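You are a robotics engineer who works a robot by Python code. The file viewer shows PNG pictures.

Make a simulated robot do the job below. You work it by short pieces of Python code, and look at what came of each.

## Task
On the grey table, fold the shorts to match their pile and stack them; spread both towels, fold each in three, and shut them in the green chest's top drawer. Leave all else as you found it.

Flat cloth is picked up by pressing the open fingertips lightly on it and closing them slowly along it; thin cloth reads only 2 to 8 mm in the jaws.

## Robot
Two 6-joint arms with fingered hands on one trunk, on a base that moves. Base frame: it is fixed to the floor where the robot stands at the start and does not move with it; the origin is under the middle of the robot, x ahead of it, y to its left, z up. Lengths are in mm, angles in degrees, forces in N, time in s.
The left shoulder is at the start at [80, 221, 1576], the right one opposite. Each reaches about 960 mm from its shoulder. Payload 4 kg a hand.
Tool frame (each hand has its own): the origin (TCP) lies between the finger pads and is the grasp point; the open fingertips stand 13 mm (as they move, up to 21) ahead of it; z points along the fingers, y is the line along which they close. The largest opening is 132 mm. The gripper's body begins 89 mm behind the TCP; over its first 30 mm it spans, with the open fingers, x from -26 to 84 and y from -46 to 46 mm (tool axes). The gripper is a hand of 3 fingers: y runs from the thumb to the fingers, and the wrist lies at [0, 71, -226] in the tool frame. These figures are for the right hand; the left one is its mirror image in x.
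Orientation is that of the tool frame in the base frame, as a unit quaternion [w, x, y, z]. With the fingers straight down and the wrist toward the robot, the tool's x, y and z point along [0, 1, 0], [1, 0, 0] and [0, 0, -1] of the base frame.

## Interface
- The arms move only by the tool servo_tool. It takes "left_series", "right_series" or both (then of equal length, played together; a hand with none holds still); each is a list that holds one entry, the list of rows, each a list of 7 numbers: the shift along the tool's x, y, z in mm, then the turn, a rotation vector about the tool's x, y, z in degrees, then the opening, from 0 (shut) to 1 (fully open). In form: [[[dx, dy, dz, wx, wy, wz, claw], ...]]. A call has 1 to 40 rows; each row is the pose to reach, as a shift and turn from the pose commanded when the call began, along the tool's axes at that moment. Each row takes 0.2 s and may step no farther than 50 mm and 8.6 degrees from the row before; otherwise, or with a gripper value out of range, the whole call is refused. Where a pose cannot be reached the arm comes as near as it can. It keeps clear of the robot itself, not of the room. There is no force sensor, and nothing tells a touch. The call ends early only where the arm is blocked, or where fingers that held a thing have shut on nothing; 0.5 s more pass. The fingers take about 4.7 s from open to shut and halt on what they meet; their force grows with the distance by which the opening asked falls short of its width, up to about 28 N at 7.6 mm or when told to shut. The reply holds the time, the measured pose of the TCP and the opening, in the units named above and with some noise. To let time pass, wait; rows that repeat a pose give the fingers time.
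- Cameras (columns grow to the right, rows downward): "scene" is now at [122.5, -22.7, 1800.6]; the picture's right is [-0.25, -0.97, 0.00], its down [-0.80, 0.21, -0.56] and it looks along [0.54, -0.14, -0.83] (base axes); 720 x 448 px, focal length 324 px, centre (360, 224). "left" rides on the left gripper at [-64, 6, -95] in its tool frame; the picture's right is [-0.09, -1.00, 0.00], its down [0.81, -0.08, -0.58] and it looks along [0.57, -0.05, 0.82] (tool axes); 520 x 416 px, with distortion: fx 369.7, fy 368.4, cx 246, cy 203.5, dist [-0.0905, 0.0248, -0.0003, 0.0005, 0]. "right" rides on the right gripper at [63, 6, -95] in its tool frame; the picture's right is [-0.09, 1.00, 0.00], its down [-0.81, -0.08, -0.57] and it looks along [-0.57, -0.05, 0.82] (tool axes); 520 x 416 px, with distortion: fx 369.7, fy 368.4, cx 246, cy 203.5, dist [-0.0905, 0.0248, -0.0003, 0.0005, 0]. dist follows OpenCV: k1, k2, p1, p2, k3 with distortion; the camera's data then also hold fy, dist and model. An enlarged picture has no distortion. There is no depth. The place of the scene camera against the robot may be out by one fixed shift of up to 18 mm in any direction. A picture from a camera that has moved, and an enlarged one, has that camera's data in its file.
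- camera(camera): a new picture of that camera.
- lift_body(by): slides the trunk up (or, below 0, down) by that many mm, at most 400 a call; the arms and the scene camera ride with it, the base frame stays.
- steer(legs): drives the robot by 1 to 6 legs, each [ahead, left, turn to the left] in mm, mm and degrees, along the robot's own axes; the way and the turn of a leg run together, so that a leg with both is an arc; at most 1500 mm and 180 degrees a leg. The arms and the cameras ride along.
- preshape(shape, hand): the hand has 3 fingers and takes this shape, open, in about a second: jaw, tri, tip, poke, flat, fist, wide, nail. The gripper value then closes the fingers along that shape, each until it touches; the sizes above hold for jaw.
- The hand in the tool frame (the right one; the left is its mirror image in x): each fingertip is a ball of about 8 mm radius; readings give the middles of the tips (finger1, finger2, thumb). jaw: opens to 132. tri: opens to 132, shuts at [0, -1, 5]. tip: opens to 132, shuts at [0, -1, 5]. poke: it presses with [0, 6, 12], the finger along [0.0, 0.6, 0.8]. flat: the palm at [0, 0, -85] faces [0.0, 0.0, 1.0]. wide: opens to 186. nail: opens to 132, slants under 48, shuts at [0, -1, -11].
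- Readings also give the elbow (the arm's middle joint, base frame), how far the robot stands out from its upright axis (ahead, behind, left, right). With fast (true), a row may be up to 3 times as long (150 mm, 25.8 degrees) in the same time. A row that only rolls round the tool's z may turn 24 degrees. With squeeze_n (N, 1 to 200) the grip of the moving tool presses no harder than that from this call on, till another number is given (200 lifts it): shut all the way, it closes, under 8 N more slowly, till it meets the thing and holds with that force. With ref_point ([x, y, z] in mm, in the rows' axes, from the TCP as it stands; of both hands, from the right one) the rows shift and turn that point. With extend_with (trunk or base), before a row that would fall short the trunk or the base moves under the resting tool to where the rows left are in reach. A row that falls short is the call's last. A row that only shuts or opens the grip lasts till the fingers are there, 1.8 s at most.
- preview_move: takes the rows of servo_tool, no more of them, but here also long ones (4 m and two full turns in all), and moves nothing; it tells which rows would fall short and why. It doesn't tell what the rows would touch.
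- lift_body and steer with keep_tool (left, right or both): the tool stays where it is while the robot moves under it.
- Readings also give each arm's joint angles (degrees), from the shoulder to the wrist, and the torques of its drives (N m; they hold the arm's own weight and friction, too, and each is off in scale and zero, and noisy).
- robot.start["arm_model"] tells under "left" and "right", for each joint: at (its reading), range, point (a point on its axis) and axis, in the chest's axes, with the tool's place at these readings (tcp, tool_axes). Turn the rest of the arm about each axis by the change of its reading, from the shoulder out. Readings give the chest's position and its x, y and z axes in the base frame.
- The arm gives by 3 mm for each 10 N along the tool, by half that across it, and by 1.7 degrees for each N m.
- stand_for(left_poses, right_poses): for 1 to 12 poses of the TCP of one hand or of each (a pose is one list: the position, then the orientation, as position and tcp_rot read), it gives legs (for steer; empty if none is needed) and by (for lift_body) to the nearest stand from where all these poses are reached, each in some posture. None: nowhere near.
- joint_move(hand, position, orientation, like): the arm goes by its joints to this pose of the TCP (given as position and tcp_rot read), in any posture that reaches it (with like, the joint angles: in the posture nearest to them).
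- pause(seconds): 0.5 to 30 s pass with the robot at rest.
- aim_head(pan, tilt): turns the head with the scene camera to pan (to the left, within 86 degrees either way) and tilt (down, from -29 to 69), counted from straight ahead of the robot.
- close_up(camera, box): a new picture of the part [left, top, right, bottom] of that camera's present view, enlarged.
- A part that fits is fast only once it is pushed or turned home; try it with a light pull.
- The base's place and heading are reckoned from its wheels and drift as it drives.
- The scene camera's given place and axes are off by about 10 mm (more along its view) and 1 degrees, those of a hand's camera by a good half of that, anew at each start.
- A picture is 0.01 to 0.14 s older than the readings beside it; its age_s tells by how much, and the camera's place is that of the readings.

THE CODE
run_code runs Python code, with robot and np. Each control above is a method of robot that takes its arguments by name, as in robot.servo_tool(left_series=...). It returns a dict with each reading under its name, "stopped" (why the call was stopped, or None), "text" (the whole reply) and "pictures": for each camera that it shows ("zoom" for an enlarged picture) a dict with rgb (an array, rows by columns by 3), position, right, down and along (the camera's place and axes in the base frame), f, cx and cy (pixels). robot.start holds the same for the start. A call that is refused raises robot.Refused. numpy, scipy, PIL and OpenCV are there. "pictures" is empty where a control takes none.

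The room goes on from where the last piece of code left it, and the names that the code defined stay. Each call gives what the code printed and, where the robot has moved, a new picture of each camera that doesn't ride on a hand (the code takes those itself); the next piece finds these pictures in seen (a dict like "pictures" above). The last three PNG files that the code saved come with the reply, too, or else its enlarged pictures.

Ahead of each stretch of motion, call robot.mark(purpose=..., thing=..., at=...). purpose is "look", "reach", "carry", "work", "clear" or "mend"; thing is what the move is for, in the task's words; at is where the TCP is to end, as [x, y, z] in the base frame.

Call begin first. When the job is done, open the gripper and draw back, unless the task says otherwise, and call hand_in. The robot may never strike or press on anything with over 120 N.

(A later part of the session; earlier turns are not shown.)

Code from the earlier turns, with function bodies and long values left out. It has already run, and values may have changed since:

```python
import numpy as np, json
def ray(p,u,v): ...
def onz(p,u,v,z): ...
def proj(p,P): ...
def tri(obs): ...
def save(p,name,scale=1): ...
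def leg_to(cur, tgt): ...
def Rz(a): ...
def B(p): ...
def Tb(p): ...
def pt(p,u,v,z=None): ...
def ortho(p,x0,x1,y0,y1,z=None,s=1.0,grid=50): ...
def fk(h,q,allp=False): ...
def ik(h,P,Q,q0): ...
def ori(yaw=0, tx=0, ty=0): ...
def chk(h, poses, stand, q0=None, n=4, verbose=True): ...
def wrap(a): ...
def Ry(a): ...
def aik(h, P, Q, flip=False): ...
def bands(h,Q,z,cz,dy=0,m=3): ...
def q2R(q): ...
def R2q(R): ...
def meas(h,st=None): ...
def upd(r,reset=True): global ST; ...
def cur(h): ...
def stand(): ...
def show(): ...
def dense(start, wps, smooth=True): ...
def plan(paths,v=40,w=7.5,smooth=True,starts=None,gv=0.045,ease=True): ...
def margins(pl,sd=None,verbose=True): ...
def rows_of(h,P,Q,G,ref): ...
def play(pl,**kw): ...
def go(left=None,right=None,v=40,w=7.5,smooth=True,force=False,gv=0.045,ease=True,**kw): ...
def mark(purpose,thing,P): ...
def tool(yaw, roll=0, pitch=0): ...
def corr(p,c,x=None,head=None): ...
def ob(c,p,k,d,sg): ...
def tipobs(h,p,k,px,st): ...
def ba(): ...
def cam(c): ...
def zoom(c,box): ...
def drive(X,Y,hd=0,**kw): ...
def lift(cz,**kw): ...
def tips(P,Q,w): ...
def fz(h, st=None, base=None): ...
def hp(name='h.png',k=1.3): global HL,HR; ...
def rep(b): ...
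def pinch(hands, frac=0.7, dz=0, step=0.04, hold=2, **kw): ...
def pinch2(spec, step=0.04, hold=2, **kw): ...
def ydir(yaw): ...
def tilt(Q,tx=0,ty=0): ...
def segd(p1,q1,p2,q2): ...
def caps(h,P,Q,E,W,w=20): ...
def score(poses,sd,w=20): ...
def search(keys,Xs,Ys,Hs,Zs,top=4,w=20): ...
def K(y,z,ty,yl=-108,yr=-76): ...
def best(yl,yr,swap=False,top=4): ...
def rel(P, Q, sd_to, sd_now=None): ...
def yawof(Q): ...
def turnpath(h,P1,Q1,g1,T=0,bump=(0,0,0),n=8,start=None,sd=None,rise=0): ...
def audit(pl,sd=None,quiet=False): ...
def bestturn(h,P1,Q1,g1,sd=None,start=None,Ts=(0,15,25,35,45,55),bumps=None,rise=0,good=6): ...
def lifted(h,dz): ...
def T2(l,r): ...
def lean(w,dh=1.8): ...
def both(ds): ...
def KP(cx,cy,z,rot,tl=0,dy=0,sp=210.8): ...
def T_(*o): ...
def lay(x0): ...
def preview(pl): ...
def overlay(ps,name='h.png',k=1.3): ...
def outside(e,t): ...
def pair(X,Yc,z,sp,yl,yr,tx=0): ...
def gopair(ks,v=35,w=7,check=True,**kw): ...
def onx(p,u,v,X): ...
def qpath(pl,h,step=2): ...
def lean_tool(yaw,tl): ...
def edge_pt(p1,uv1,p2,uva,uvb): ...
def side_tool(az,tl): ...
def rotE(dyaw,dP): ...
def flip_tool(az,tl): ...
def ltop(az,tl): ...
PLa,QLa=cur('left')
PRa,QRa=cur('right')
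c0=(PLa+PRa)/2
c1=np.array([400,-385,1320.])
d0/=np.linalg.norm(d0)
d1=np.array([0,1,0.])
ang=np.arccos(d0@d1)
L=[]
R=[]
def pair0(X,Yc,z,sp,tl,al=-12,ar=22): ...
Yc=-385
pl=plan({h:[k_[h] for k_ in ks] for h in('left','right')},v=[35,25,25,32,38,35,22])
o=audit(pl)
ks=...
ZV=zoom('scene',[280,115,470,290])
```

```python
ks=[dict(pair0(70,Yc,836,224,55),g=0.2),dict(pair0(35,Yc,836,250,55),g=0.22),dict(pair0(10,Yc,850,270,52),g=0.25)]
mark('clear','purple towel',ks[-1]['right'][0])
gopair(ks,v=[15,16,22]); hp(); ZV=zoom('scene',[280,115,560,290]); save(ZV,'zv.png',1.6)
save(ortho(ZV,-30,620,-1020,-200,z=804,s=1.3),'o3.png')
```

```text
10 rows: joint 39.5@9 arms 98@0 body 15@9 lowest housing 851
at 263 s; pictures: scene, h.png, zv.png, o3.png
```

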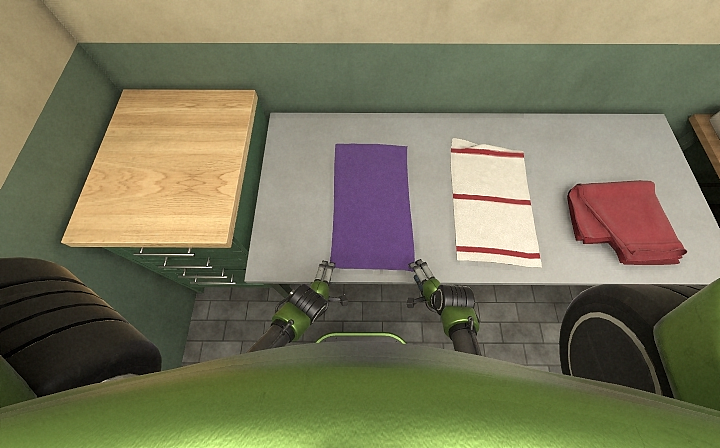

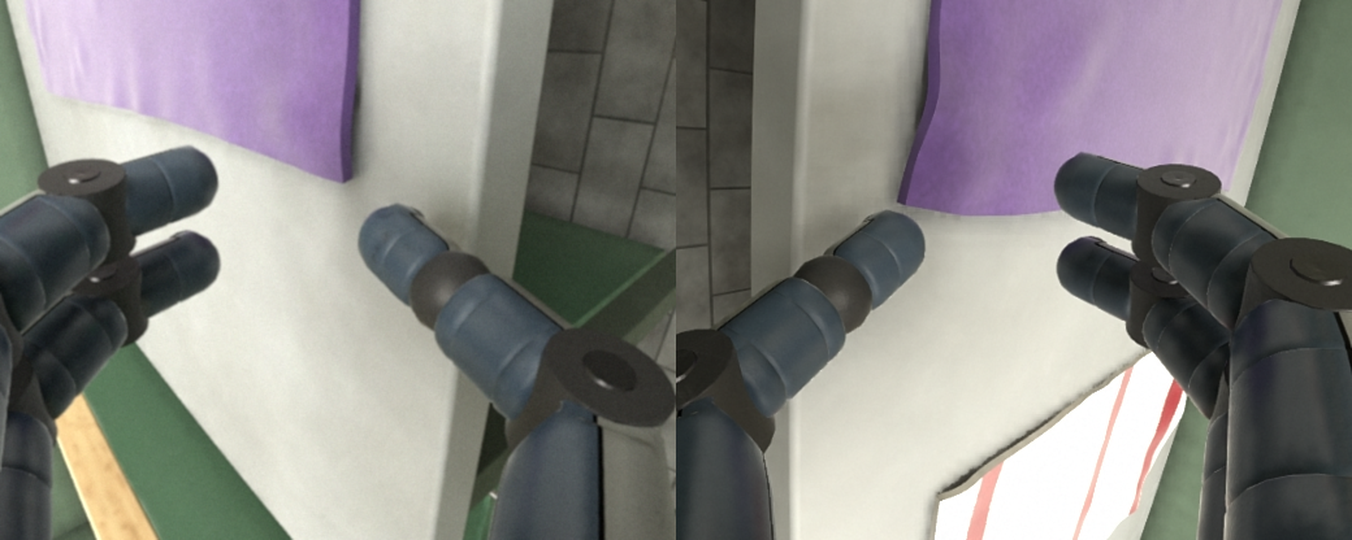

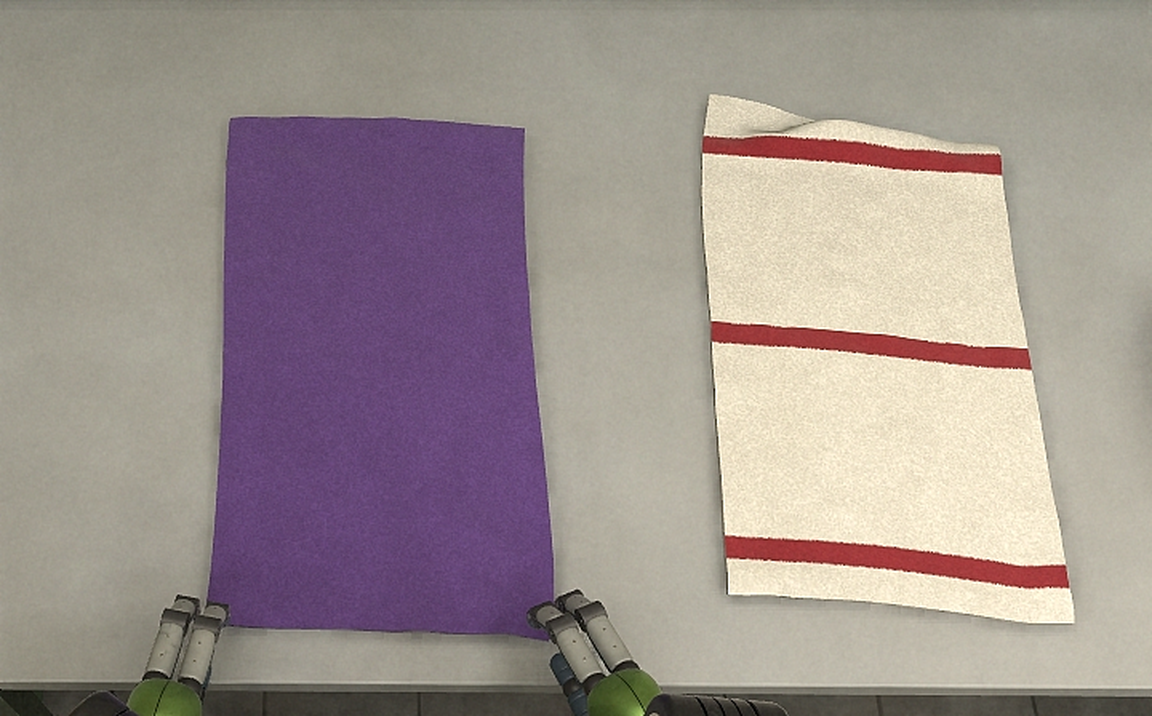

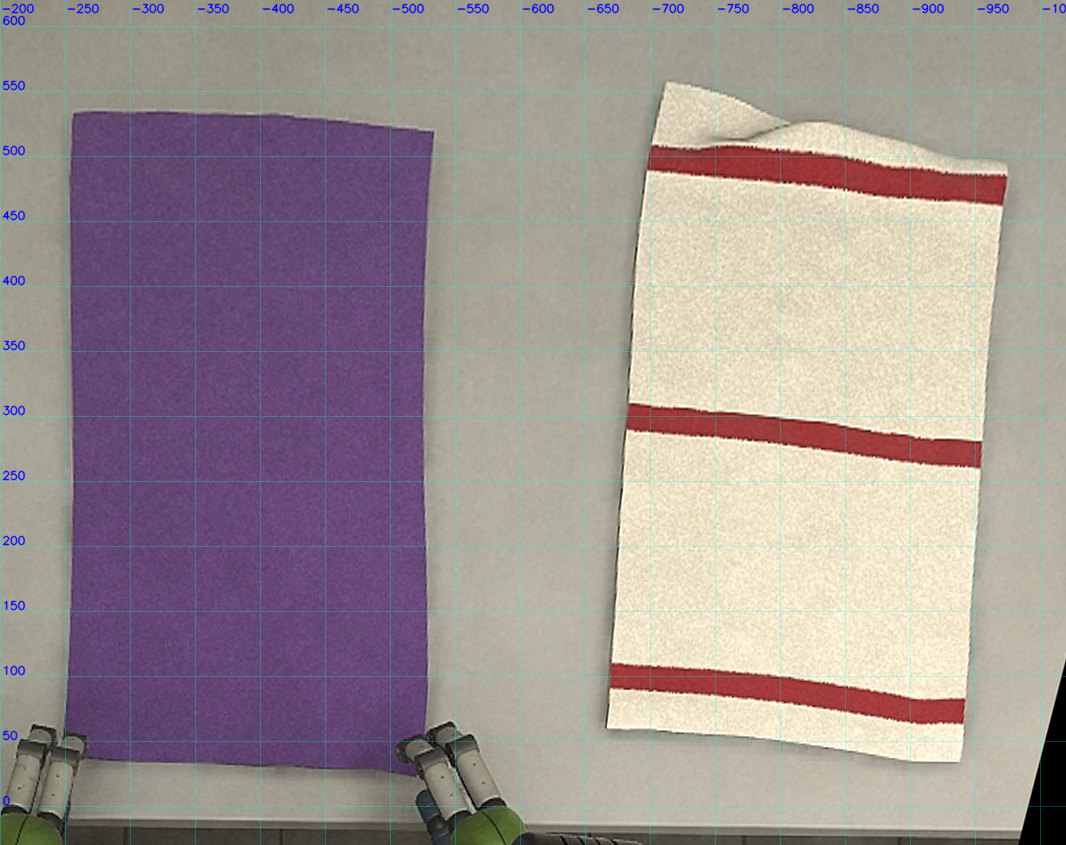

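```python
def pairS(X,Yc,z,sp=225,tl=0,yw=168,rot=0):
    c=np.array([X,Yc,z]); d=Rz(rot)@[0,sp/2,0]
    return {'left':(c+d,Rz(rot)@tilt(tool(-yw),tl)),'right':(c-d,Rz(rot)@tilt(tool(yw),tl))}
ks=[pairS(515,-838,815,rot=-4),pairS(370,-825,925,rot=-4),pairS(250,-818,835,tl=15,rot=-4),pairS(190,-815,828,rot=-4),pairS(65,-806,815,rot=-4),pairS(210,-815,935,rot=-4),pairS(400,-828,835,rot=-4),{'right':((440,-945,815),tool(88)),'left':((480,-720,890),tool(-170))}]
search(ks,(-290,-265,-240),(-840,-800,-770),(0,-4),(1320,1350,1380),6,w=45);
```

```text
(-265, -800, 0, 1320) joint 10.1 arms 39 body 22
   (-240, -800, 0, 1320) joint 11.3 arms 40 body 21
   (-240, -800, 0, 1350) joint 13.8 arms 39 body 21
   (-240, -770, -4, 1350) joint 13.9 arms 38 body 20
   (-240, -800, -4, 1350) joint 13.4 arms 39 body 20
   (-240, -770, -4, 1380) joint 6.5 arms 36 body 21
at 263 s; pictures: none, as the robot has not moved
```

```python
import inspect
S=cam('scene'); save(S,'s.png',2)
```

```text
at 263 s; pictures: s.png
```

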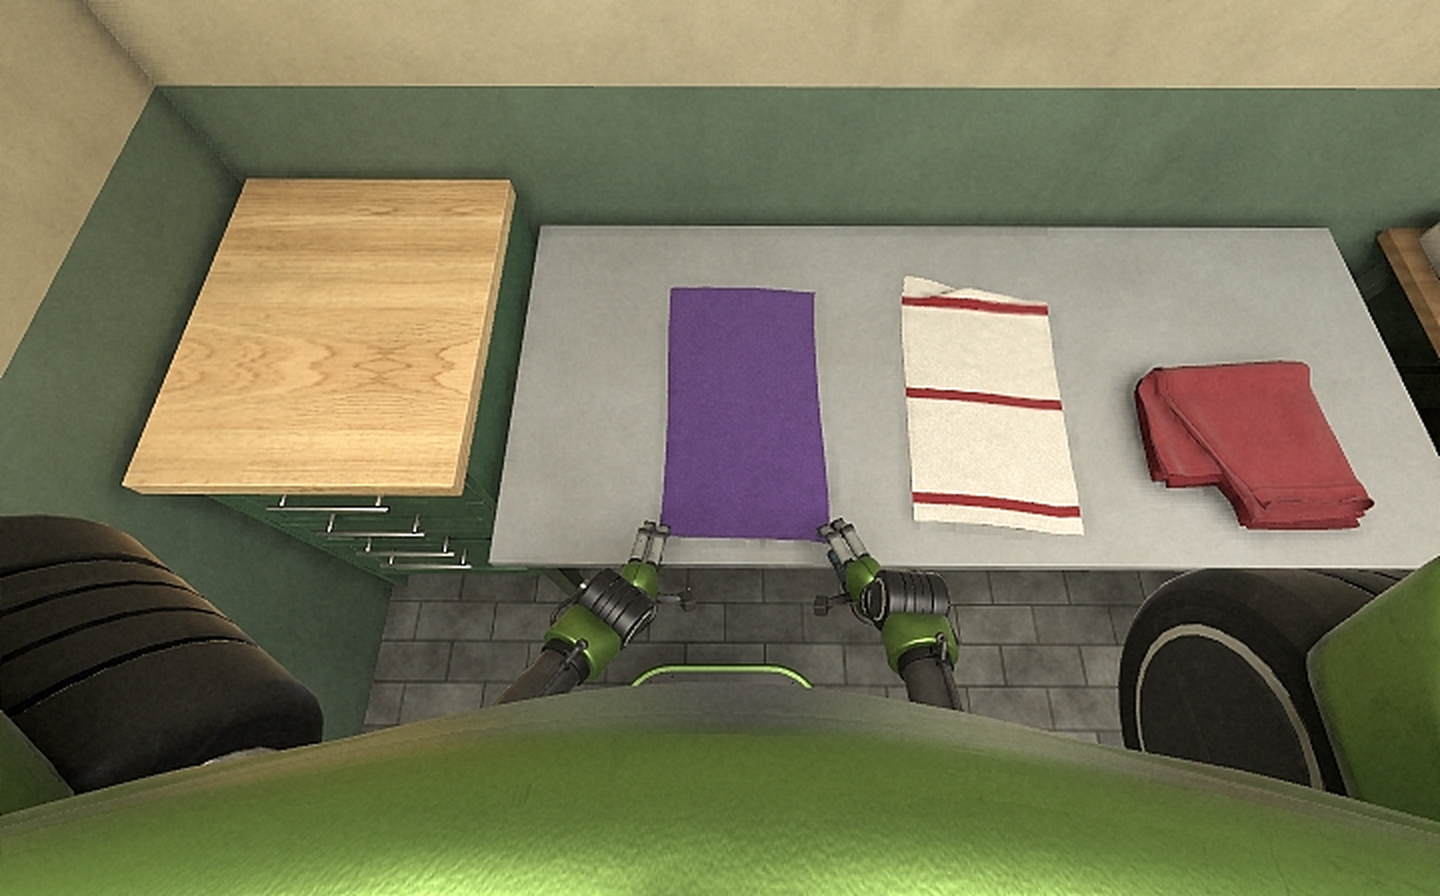

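```python
Z1=zoom('scene',[440,125,540,187]); save(Z1,'z1.png',1.5)
ZC0=zoom('scene',[50,200,270,337]); save(ZC0,'z2.png',2)
ZT0=zoom('scene',[300,110,580,285]); 
save(ortho(ZT0,-30,650,-1050,-180,z=805,s=1.4),'o.png')
S_A=S
show()
```

```text
left [  10.  -249.5  849. ] z-ax [0.77, -0.17, -0.62] y-ax [0.61, -0.12, 0.79] w 31.5 dev [ 0.   0.5 -1. ] q [-33.6, -24.4, 0.0, 88.5, -5.1, -53.0, 24.9] tq [-0.38, 0.45, 0.29, 5.85, 0.19, 0.18, -0.29]
right [  10.4 -518.8  849.8] z-ax [0.73, 0.29, -0.61] y-ax [0.57, 0.23, 0.79] w 30.0 dev [ 0.4  1.2 -0.2] q [0.6, -26.9, 0.0, 90.0, 6.0, -52.0, -26.1] tq [-0.32, -0.55, -0.52, 4.51, 0.09, 0.26, 0.21]
stand [-343.8 -345.    -0.6 1584.7] t 263.3 stopped None
at 263 s; pictures: z1.png, z2.png, o.png
```

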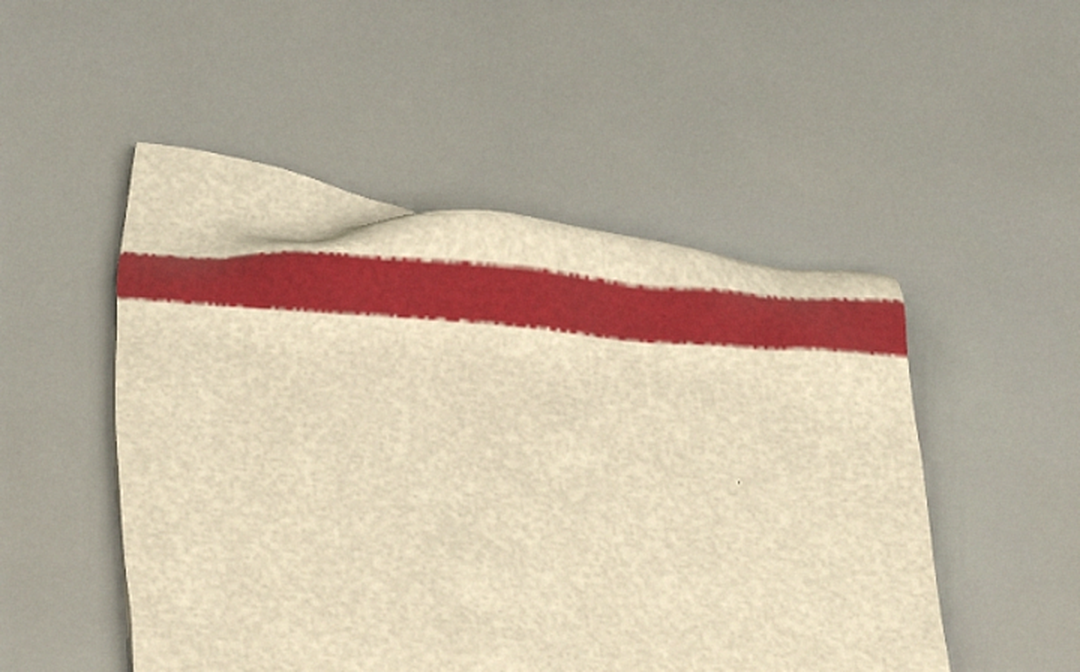

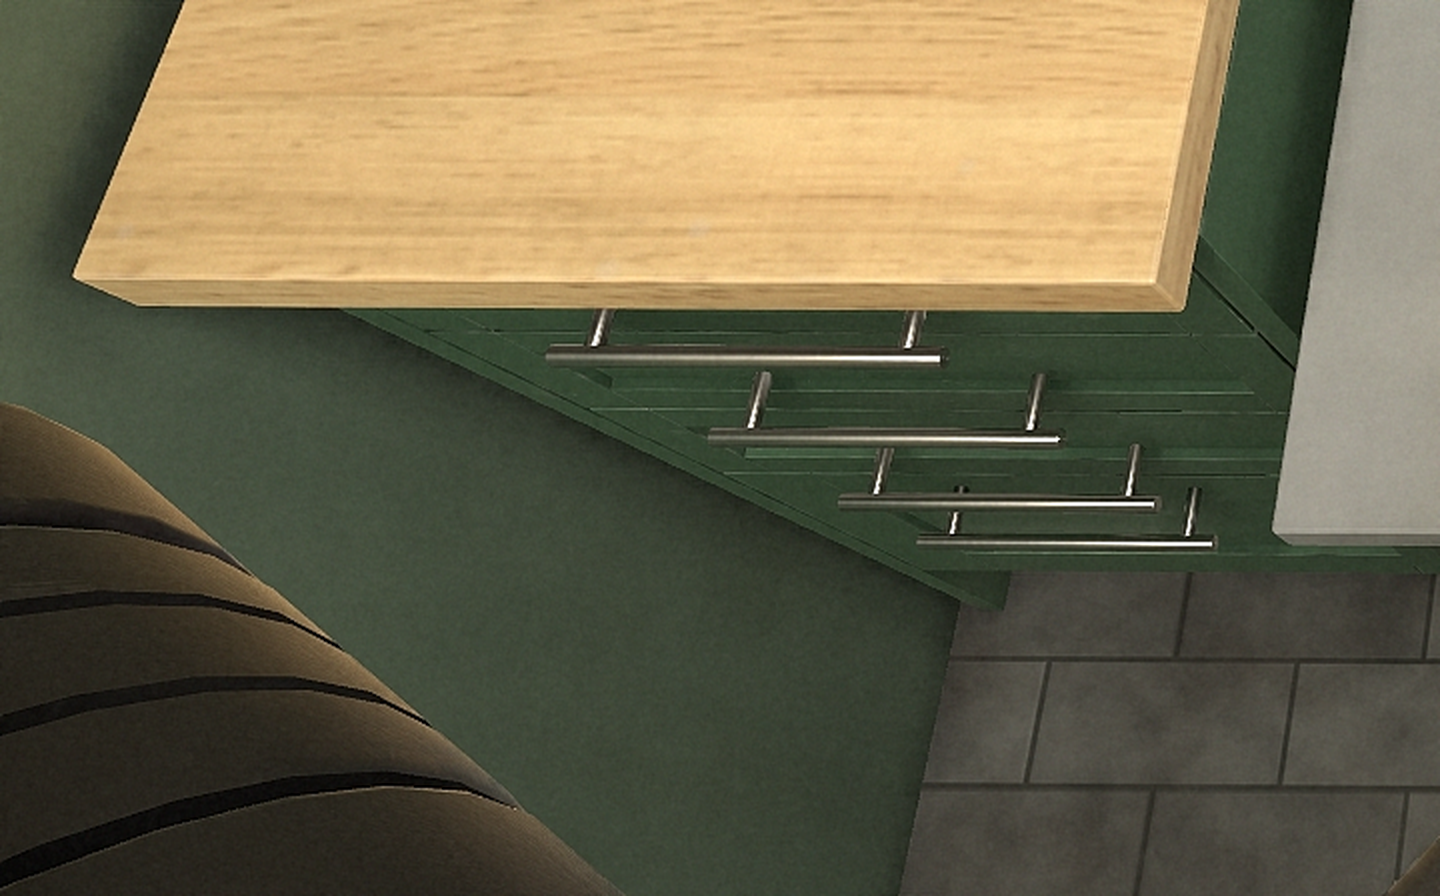

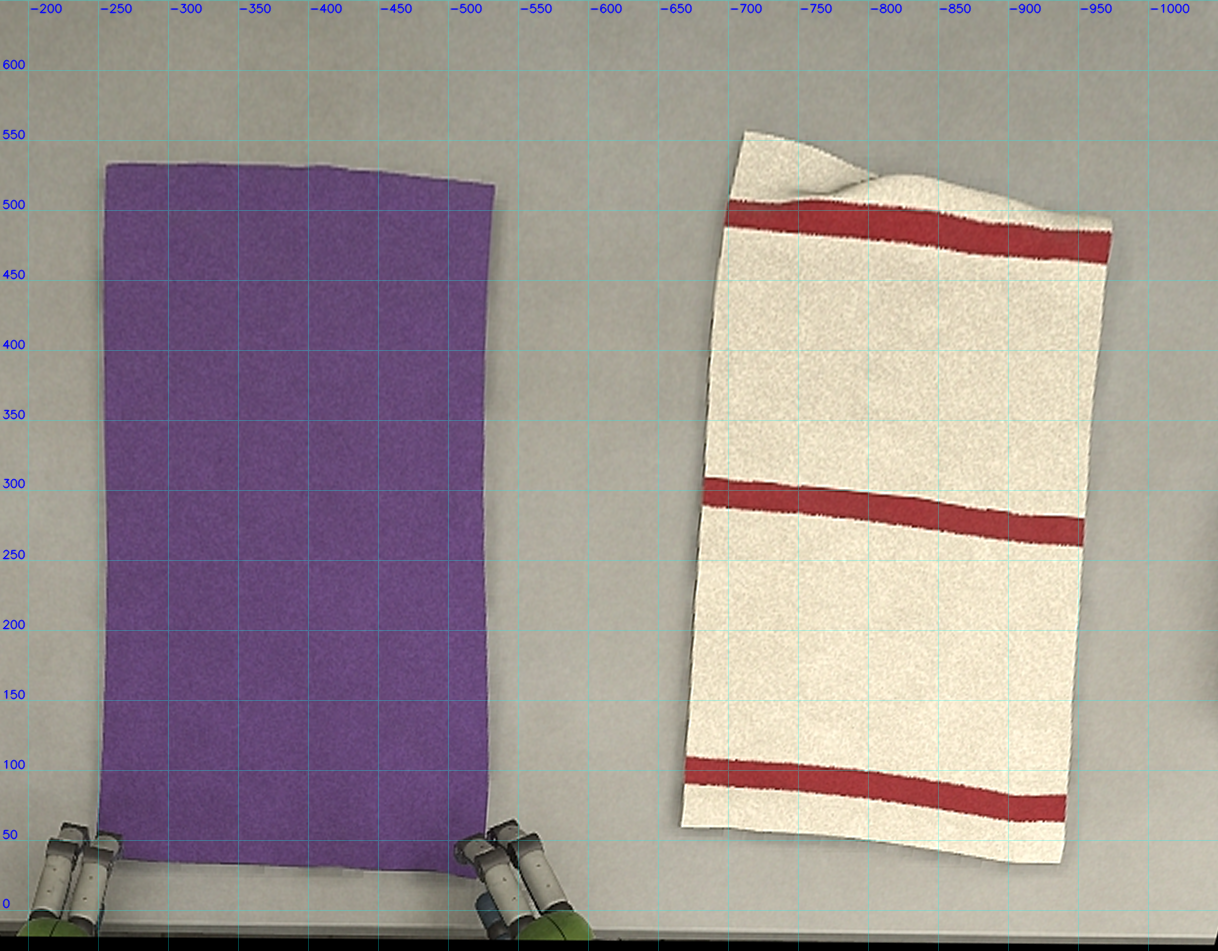

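```python
SW=(-240,-800,0,1350)
pR=((425,-950,905),tool(86)); pL=((440,-690,930),tool(-160))
print(score({'left':pL,'right':pR},SW,45))
PR,QR=rel(*pR,SW); PL,QL=rel(*pL,SW); print(PR,PL)
bs=[(0,0,0),(60,0,0),(0,40,0),(0,-40,0),(60,40,0),(60,-40,0),(100,0,-40)]
wl=bestturn('left',PL,QL,0.33,bumps=bs,rise=20); wr=bestturn('right',PR,QR,0.33,bumps=bs,rise=20)
pl=plan({'left':wl,'right':wr},v=45,w=8); o=audit(pl); margins(pl)
# fold keys
for nm,k in [('far',pairS(520,-845,812,rot=-4)),('top',pairS(400,-835,990,tl=20,rot=-4)),('end1',pairS(280,-825,840,tl=45,rot=-4)),('end1b',pairS(200,-825,850,tl=45,rot=-4)),('near',pairS(60,-805,812,rot=-4)),('top2',pairS(200,-815,990,tl=-10,rot=-4)),('end2',pairS(340,-825,850,tl=-30,rot=-4)),('end2b',pairS(420,-825,870,tl=-30,rot=-4))]:
    s=score(k,SW,30); print(nm,np.round(s[:3],1),[None if q is None else q.round(0).tolist() for q in s[3].values()])
```

```text
(3.6132975848559283, np.float64(51.95138759585038), np.float64(134.25452936168801), {'left': array([ -14.1,   31.3,   82.8,  -21.6,  -79.9, -148.7]), 'right': array([ -13.4,   39.9,   63.6,  -41.4, -111.4,  -85.6])})
[ 319.6 -501.6 1139.7] [ 337.2 -241.7 1164.7]
left turn: margin 17.8 tilt 0 bump (0, 0, 0)
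right turn: margin 3.6 tilt 0 bump (60, -40, 0)
22 rows: joint 3.6@21 arms 52@21 body 15@0 lowest housing 878
left 22 rows; min margin 17.8 at row 9 [ 157.6 -246.3 1009.1] [-26.  -2. 100. -38. -97. -48.] end q [ -14.   31.   83.  -22.  -80. -149.] 
right 22 rows; min margin 3.6 at row 21 [ 319.6 -501.6 1139.7] [ -13.   40.   64.  -41. -111.  -86.] end q [ -13.   40.   64.  -41. -111.  -86.] 
far [ 13.9  71.5 188.3] [[-15.0, 52.0, 26.0, -22.0, -42.0, -146.0], [-8.0, 41.0, 46.0, -20.0, -51.0, -149.0]]
top [17.2 71.5 75.4] [[-19.0, 19.0, 107.0, -22.0, -70.0, -155.0], [-13.0, 15.0, 113.0, -24.0, -72.0, -154.0]]
end1 [37.1 71.5 24.8] [[-29.0, -16.0, 107.0, -78.0, -33.0, -93.0], [-26.0, -19.0, 110.0, -80.0, -38.0, -90.0]]
end1b [28.4 71.5 21.2] [[-39.0, -26.0, 116.0, -82.0, -43.0, -88.0], [-37.0, -30.0, 119.0, -84.0, -49.0, -85.0]]
near [16.  71.5 17. ] [[-37.0, -27.0, 130.0, -28.0, -74.0, -134.0], [-40.0, -29.0, 131.0, -33.0, -78.0, -125.0]]
top2 [ 1.3 71.5 48.8] [[-22.0, 12.0, 127.0, -17.0, -112.0, -161.0], [-19.0, 9.0, 131.0, -20.0, -114.0, -159.0]]
end2 [ 12.   71.5 137.8] [[-15.0, 34.0, 66.0, -9.0, -92.0, -160.0], [-10.0, 29.0, 73.0, -10.0, -95.0, -158.0]]
end2b [ 12.3  71.5 201.8] [[-13.0, 53.0, 34.0, -9.0, -79.0, -160.0], [-9.0, 45.0, 48.0, -10.0, -86.0, -158.0]]
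at 263 s; pictures: none, as the robot has not moved
```

```python
pR=((425,-950,905),tilt(tool(86),14)); pL=((470,-680,925),tool(-165))
PR,QR=rel(*pR,SW); PL,QL=rel(*pL,SW)
wl=bestturn('left',PL,QL,0.33,bumps=bs,rise=20); wr=bestturn('right',PR,QR,0.33,bumps=bs,rise=20)
pl=plan({'left':wl,'right':wr},v=45,w=8); o=audit(pl)
assert o[:,0].min()>3 and o[:,1].min()>5
mark('reach','white towel',pR[0])
if play(pl):
    drive(SW[0],SW[1],0); lift(SW[3]); show()
    S=cam('scene'); save(S,'s.png',2); hp()
```

```text
left turn: margin 18.1 tilt 0 bump (0, 0, 0)
right turn: margin 7.8 tilt 0 bump (0, 0, 0)
22 rows: joint 7.7@17 arms 53@16 body 16@0 lowest housing 878
drive [ 105. -454.    1.] None [-229.9 -800.7   -0.2 1584.7] [-238.8 -797.8    0. ]
lift None [-231.4 -799.3   -0.2 1349.8]
left [ 475.6 -679.5  924.9] z-ax [-0.0, -0.0, -1.0] y-ax [-0.97, -0.25, 0.0] w 42.6 dev None q [-11.9, 34.0, 0.0, 78.0, -17.3, -75.8, -154.5] tq [-0.9, 14.61, 0.3, 7.1, 0.03, 0.3, -0.2]
right [ 429.6 -948.9  905.6] z-ax [0.24, -0.0, -0.97] y-ax [0.07, 1.0, 0.01] w 43.3 dev None q [-15.1, 29.4, 0.0, 81.3, -43.6, -107.0, -80.3] tq [-0.02, 12.38, -0.24, 4.58, -0.39, 0.24, 0.19]
stand [-231.4 -799.3   -0.2 1349.8] t 275.2 stopped None
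at 275 s; pictures: scene, s.png, h.png
```

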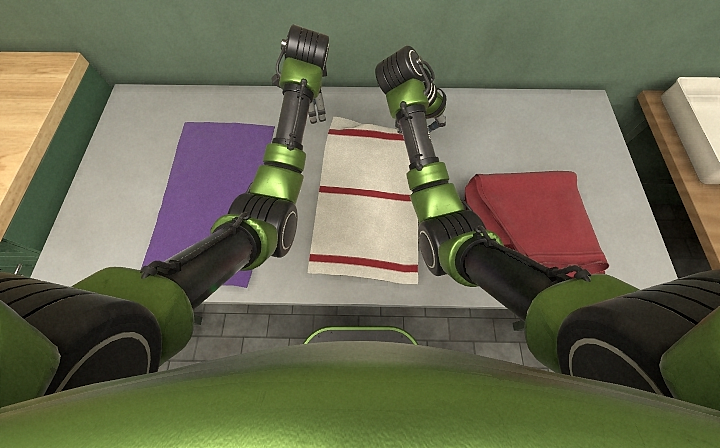

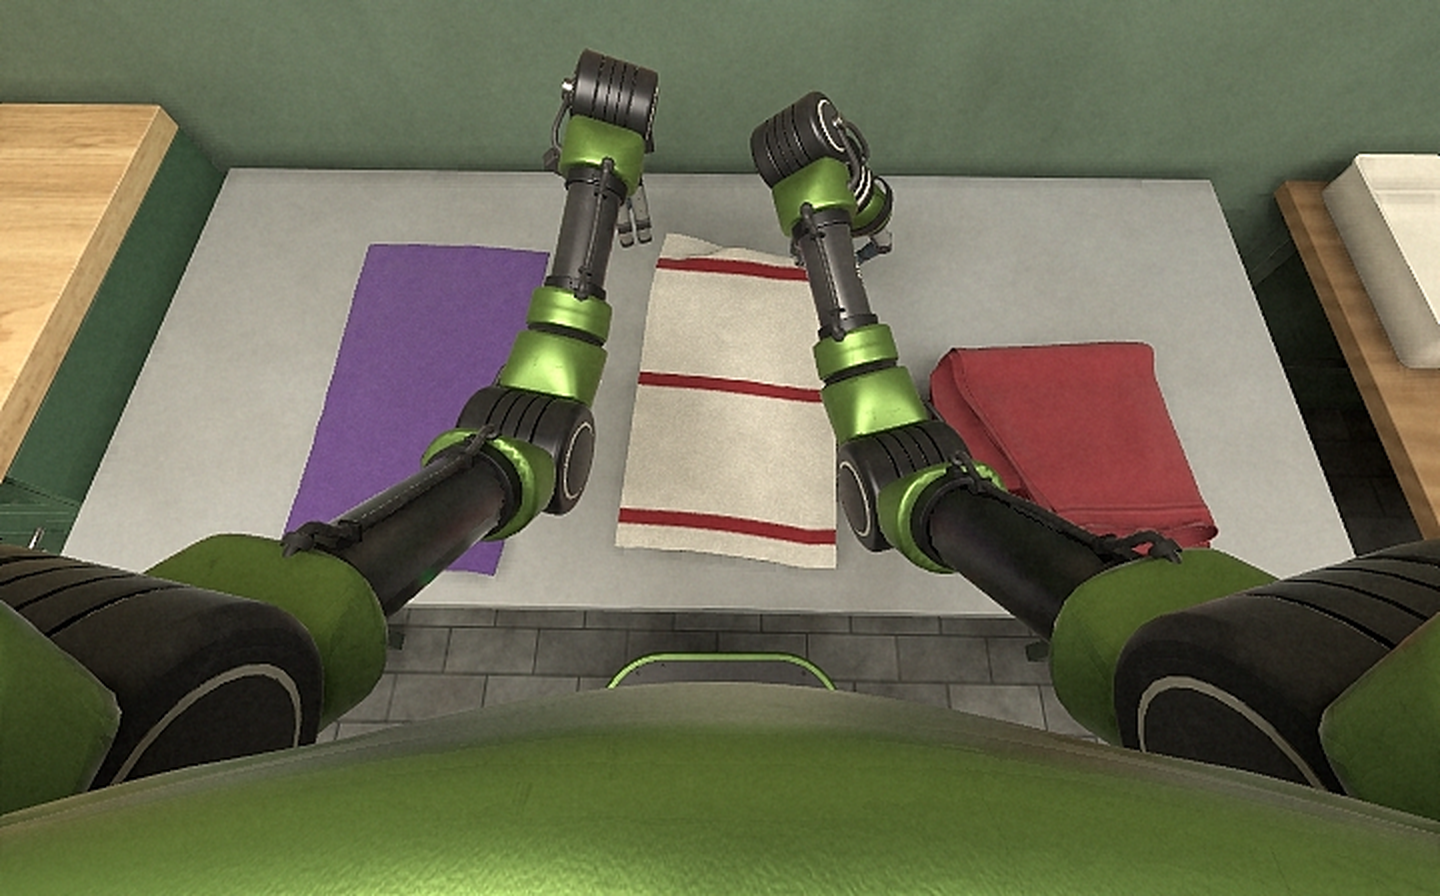

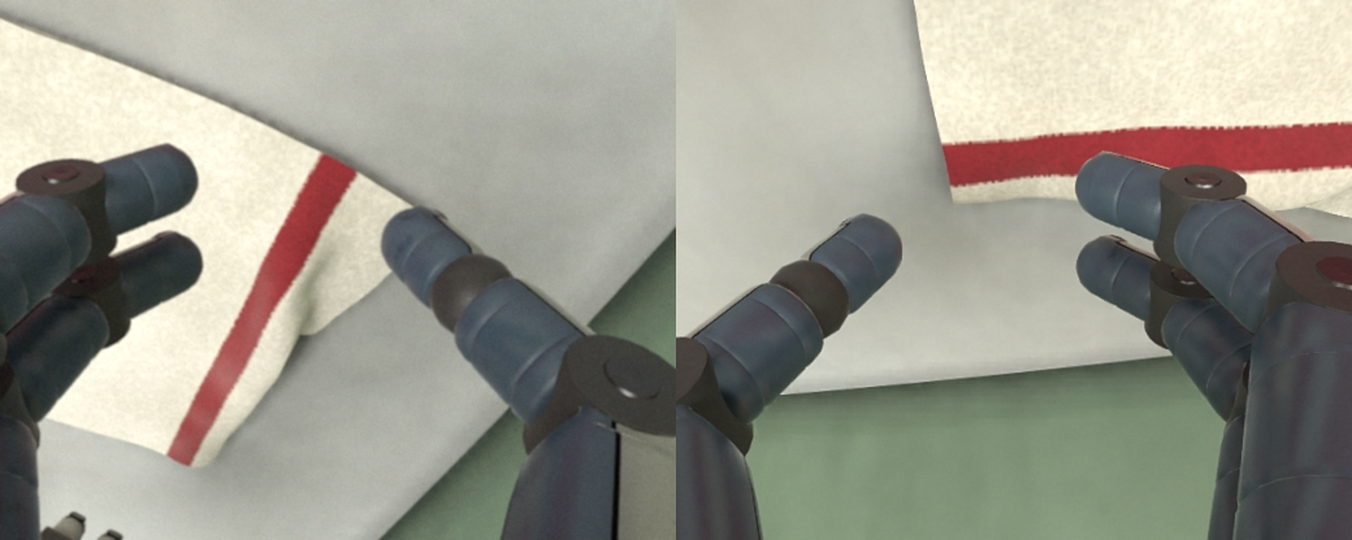

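```python
oR=ortho(HR,330,600,-1050,-750,z=805,s=2); oL=ortho(HL,330,600,-1000,-650,z=805,s=2)
save(np.hstack([oL,oR]),'o.png')
for u,v in [(914,2),(930,80),(942,145),(953,203)]: print(pt(HR,(u-676)/1.3,v/1.3,805))
```

```text
[ 404.8 -969.3  805. ]
[ 434.8 -971.4  805. ]
[ 465.8 -974.1  805. ]
[ 500.1 -977.1  805. ]
at 275 s; pictures: o.png
```

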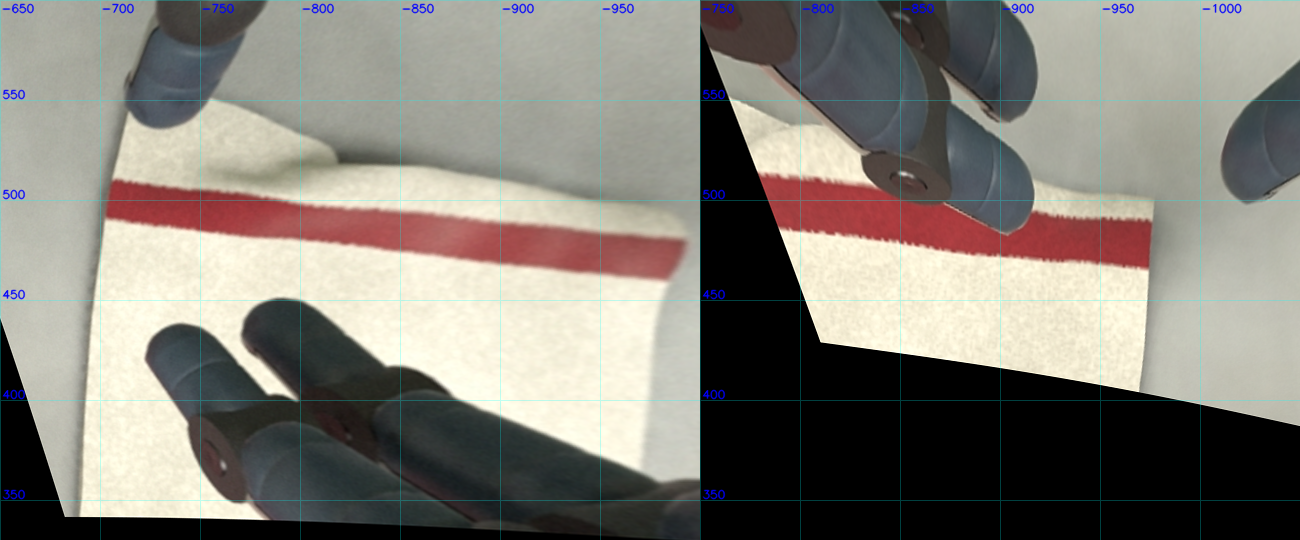

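```python
Qp=tool(86,0,lean(43,5)); Pp=np.array([436,-952.5,810.])
mark('reach','white towel',Pp)
go(right=[(Pp+[-2,0,30],tilt(Qp,3),0.33),(Pp,Qp,0.33)],v=[30,14]); show()
mark('work','white towel',Pp+[0,11,0])
pinch2({'right':dict(frac=0.6,dh=5,dz=0)}); show(); hp()
```

```text
left [ 474.  -679.4  925.2] z-ax [-0.0, -0.0, -1.0] y-ax [-0.97, -0.25, 0.0] w 42.6 dev None q [-11.9, 34.0, 0.0, 77.8, -17.3, -75.6, -154.4] tq [-0.35, 15.14, 0.3, 7.21, 0.1, 0.29, -0.21]
right [ 436.2 -953.7  816.3] z-ax [0.01, 0.07, -1.0] y-ax [0.07, 0.99, 0.08] w 44.1 dev [ 0.2 -1.2  6.3] q [-11.5, 38.3, 0.0, 52.6, -34.8, -99.4, -77.5] tq [-0.99, 10.04, -1.19, 1.92, 0.59, 0.76, 0.28]
stand [-234.1 -798.9   -0.2 1350.1] t 276.7 stopped None
left [ 475.3 -679.7  924.5] z-ax [-0.0, -0.0, -1.0] y-ax [-0.97, -0.25, 0.0] w 42.6 dev None q [-11.9, 34.0, 0.0, 77.8, -17.3, -75.6, -154.4] tq [-0.76, 14.75, 0.3, 7.44, 0.08, 0.22, -0.25]
right [ 438.6 -942.6  813.7] z-ax [0.01, 0.13, -0.99] y-ax [0.07, 0.99, 0.13] w 14.1 dev [ 1.8 -1.4  3.7] q [-11.4, 38.4, 0.0, 52.8, -31.9, -98.8, -77.5] tq [-1.35, 11.27, -0.2, 2.58, 0.37, 0.11, 0.13]
stand [-232.3 -799.4   -0.2 1349.8] t 279.0 stopped None
at 279 s; pictures: scene, h.png
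```

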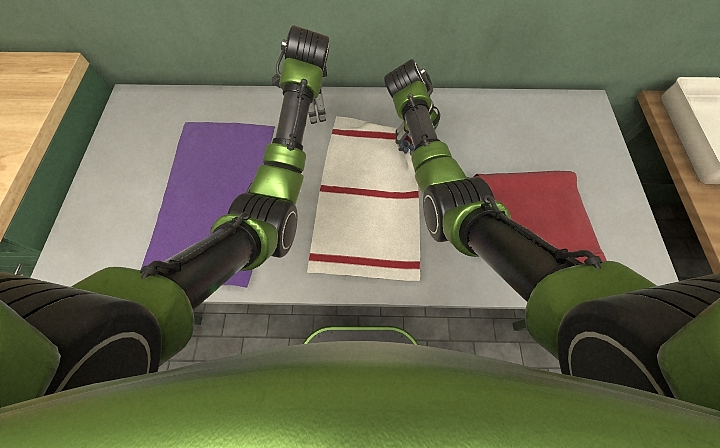

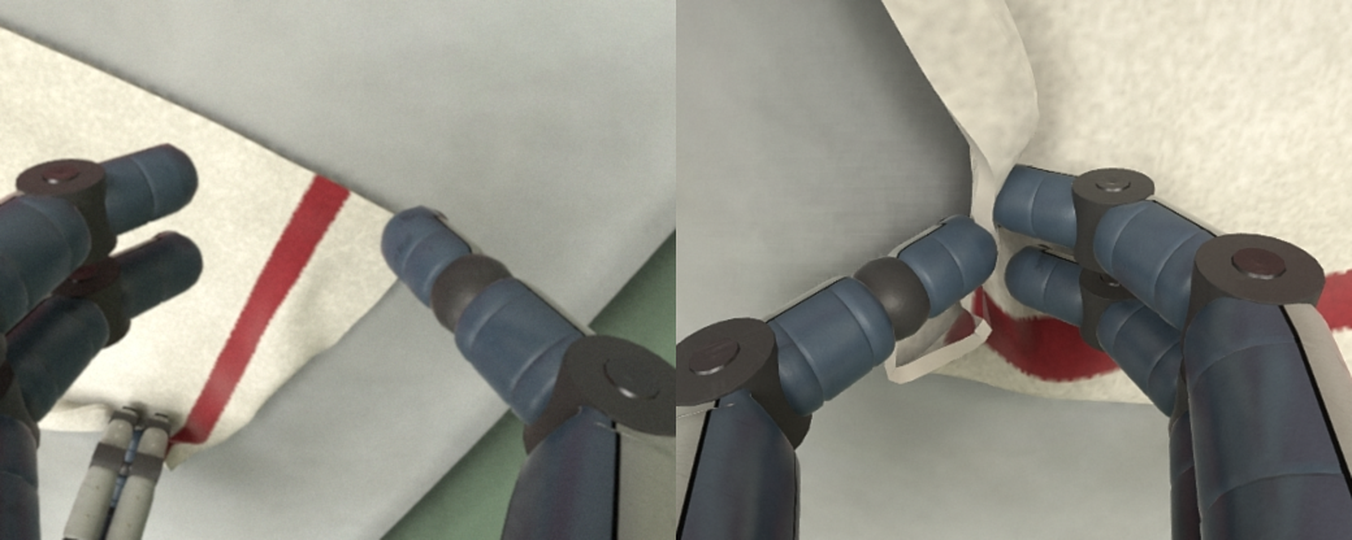

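```python
P,Q=cur('right'); tg=P+[0,10,58]
mark('work','white towel',tg)
go(right=[(tg,tilt(Q,14),0)],v=22); show(); hp(); Z1=zoom('scene',[310,90,450,177]); save(Z1,'z1.png',1.5)
```

```text
left [ 475.8 -679.5  924.2] z-ax [-0.0, -0.0, -1.0] y-ax [-0.97, -0.26, 0.0] w 42.6 dev None q [-11.9, 34.0, 0.0, 77.9, -17.3, -75.7, -154.4] tq [-0.81, 14.68, 0.27, 7.73, 0.06, 0.23, -0.27]
right [ 436.6 -931.9  867.2] z-ax [0.25, 0.13, -0.96] y-ax [0.04, 0.99, 0.14] w 11.8 dev [-0.2 -0.6 -0.8] q [-13.6, 28.3, 0.0, 77.7, -34.9, -100.9, -76.7] tq [-0.03, 12.8, -0.29, 5.17, -0.38, 0.24, 0.15]
stand [-231.3 -799.3   -0.2 1349.7] t 280.4 stopped None
at 281 s; pictures: scene, h.png, z1.png
```

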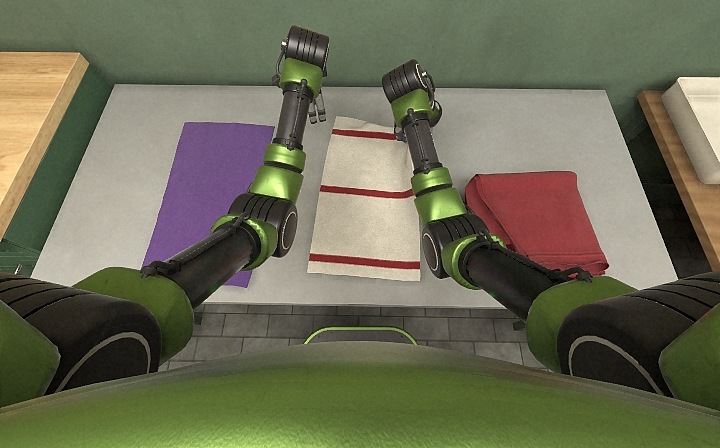

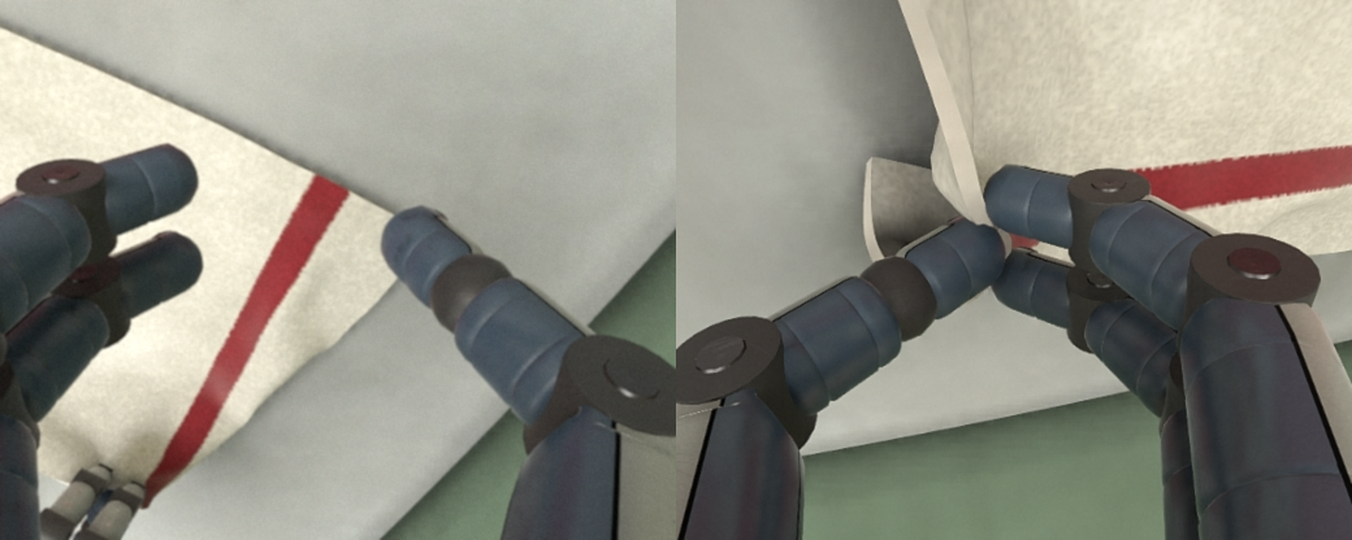

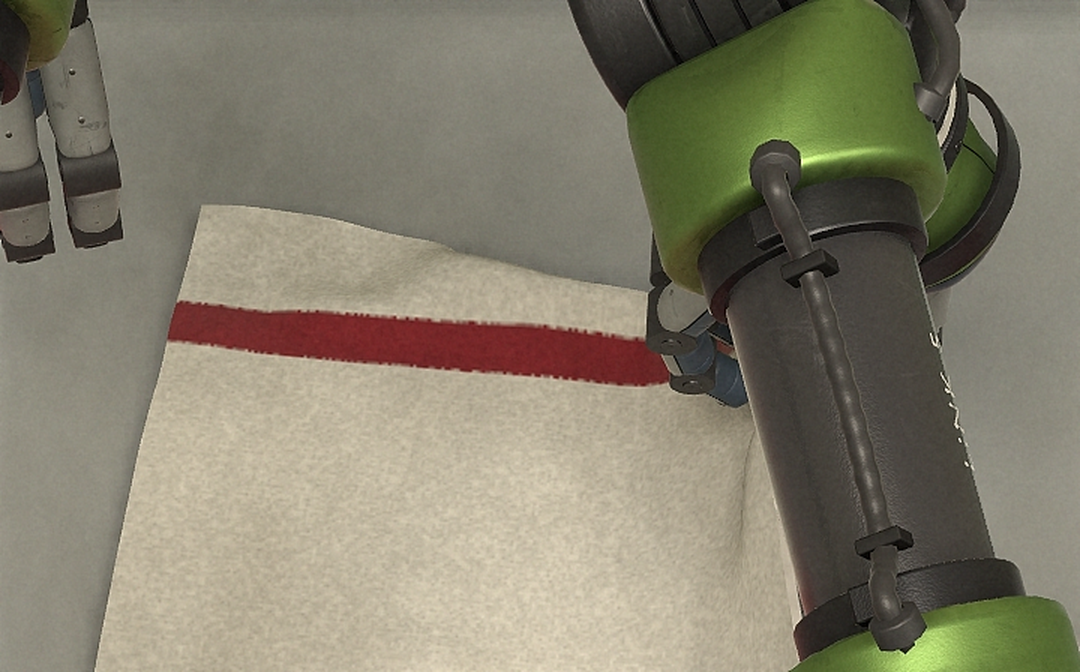

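```python
for u,v in [(872,158),(865,215),(875,255),(932,168)]: print([pt(HR,(u-676)/1.3,v/1.3,z).round(0).tolist() for z in (803,820,835)])
ZR=zoom('right',[100,60,360,268]); ZL=zoom('left',[0,240,220,416]); save(np.hstack([ZL['rgb'],ZR['rgb']]),'h.png',1.4)
```

```text
[[448.0, -965.0, 803.0], [436.0, -962.0, 820.0], [426.0, -958.0, 835.0]]
[[472.0, -976.0, 803.0], [458.0, -971.0, 820.0], [445.0, -967.0, 835.0]]
[[495.0, -979.0, 803.0], [478.0, -974.0, 820.0], [463.0, -969.0, 835.0]]
[[457.0, -946.0, 803.0], [445.0, -945.0, 820.0], [434.0, -943.0, 835.0]]
at 281 s; pictures: h.png
```

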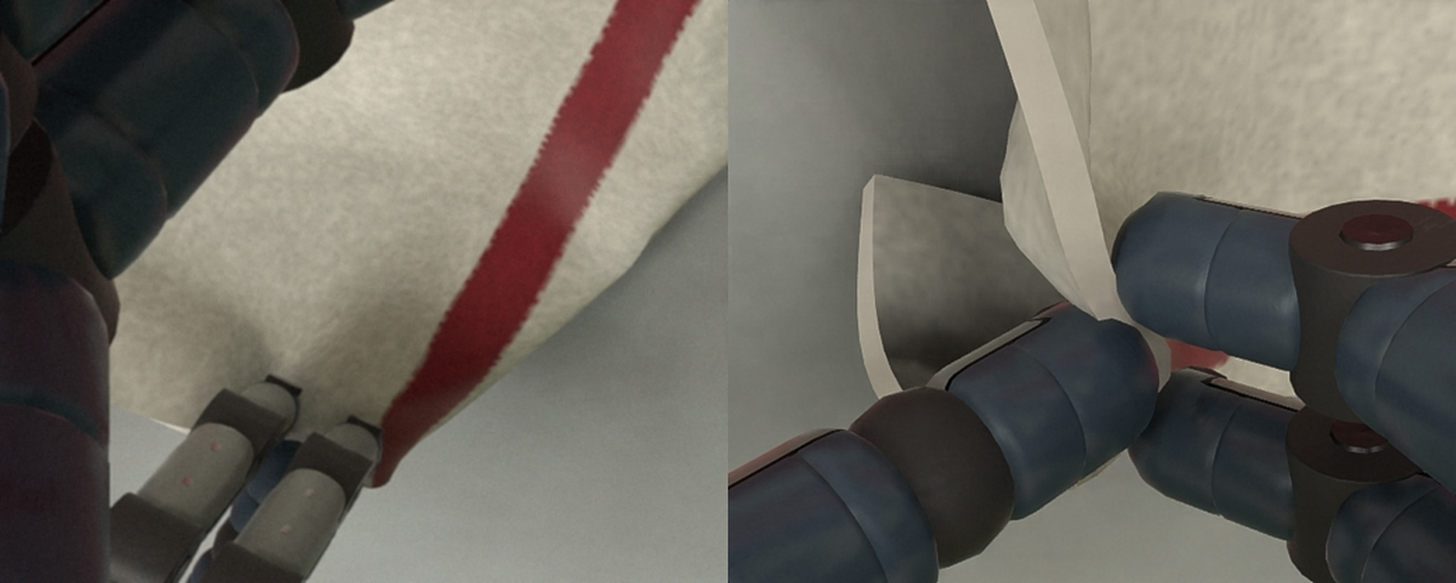

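```python
P,Q=cur('right'); tg=P+[6,12,46]
mark('work','white towel',tg)
go(right=[(tg,tilt(Q,14),0)],v=22); show(); hp(); Z1=zoom('scene',[290,90,470,300]); save(Z1,'z1.png',1.3)
```

```text
left [ 475.8 -679.5  924.1] z-ax [-0.0, -0.0, -1.0] y-ax [-0.97, -0.26, 0.0] w 42.6 dev None q [-11.9, 34.0, 0.0, 77.9, -17.3, -75.7, -154.4] tq [-0.82, 14.91, 0.34, 7.44, 0.07, 0.22, -0.25]
right [ 442.9 -919.9  913.3] z-ax [0.47, 0.13, -0.87] y-ax [-0.0, 0.99, 0.15] w 11.8 dev [ 0.1 -0.6 -0.7] q [-16.1, 22.8, 0.0, 91.0, -38.4, -97.0, -72.4] tq [-0.64, 11.9, -0.28, 4.56, -0.39, 0.44, 0.21]
stand [-231.4 -799.4   -0.2 1349.7] t 281.8 stopped None
at 282 s; pictures: scene, h.png, z1.png
```

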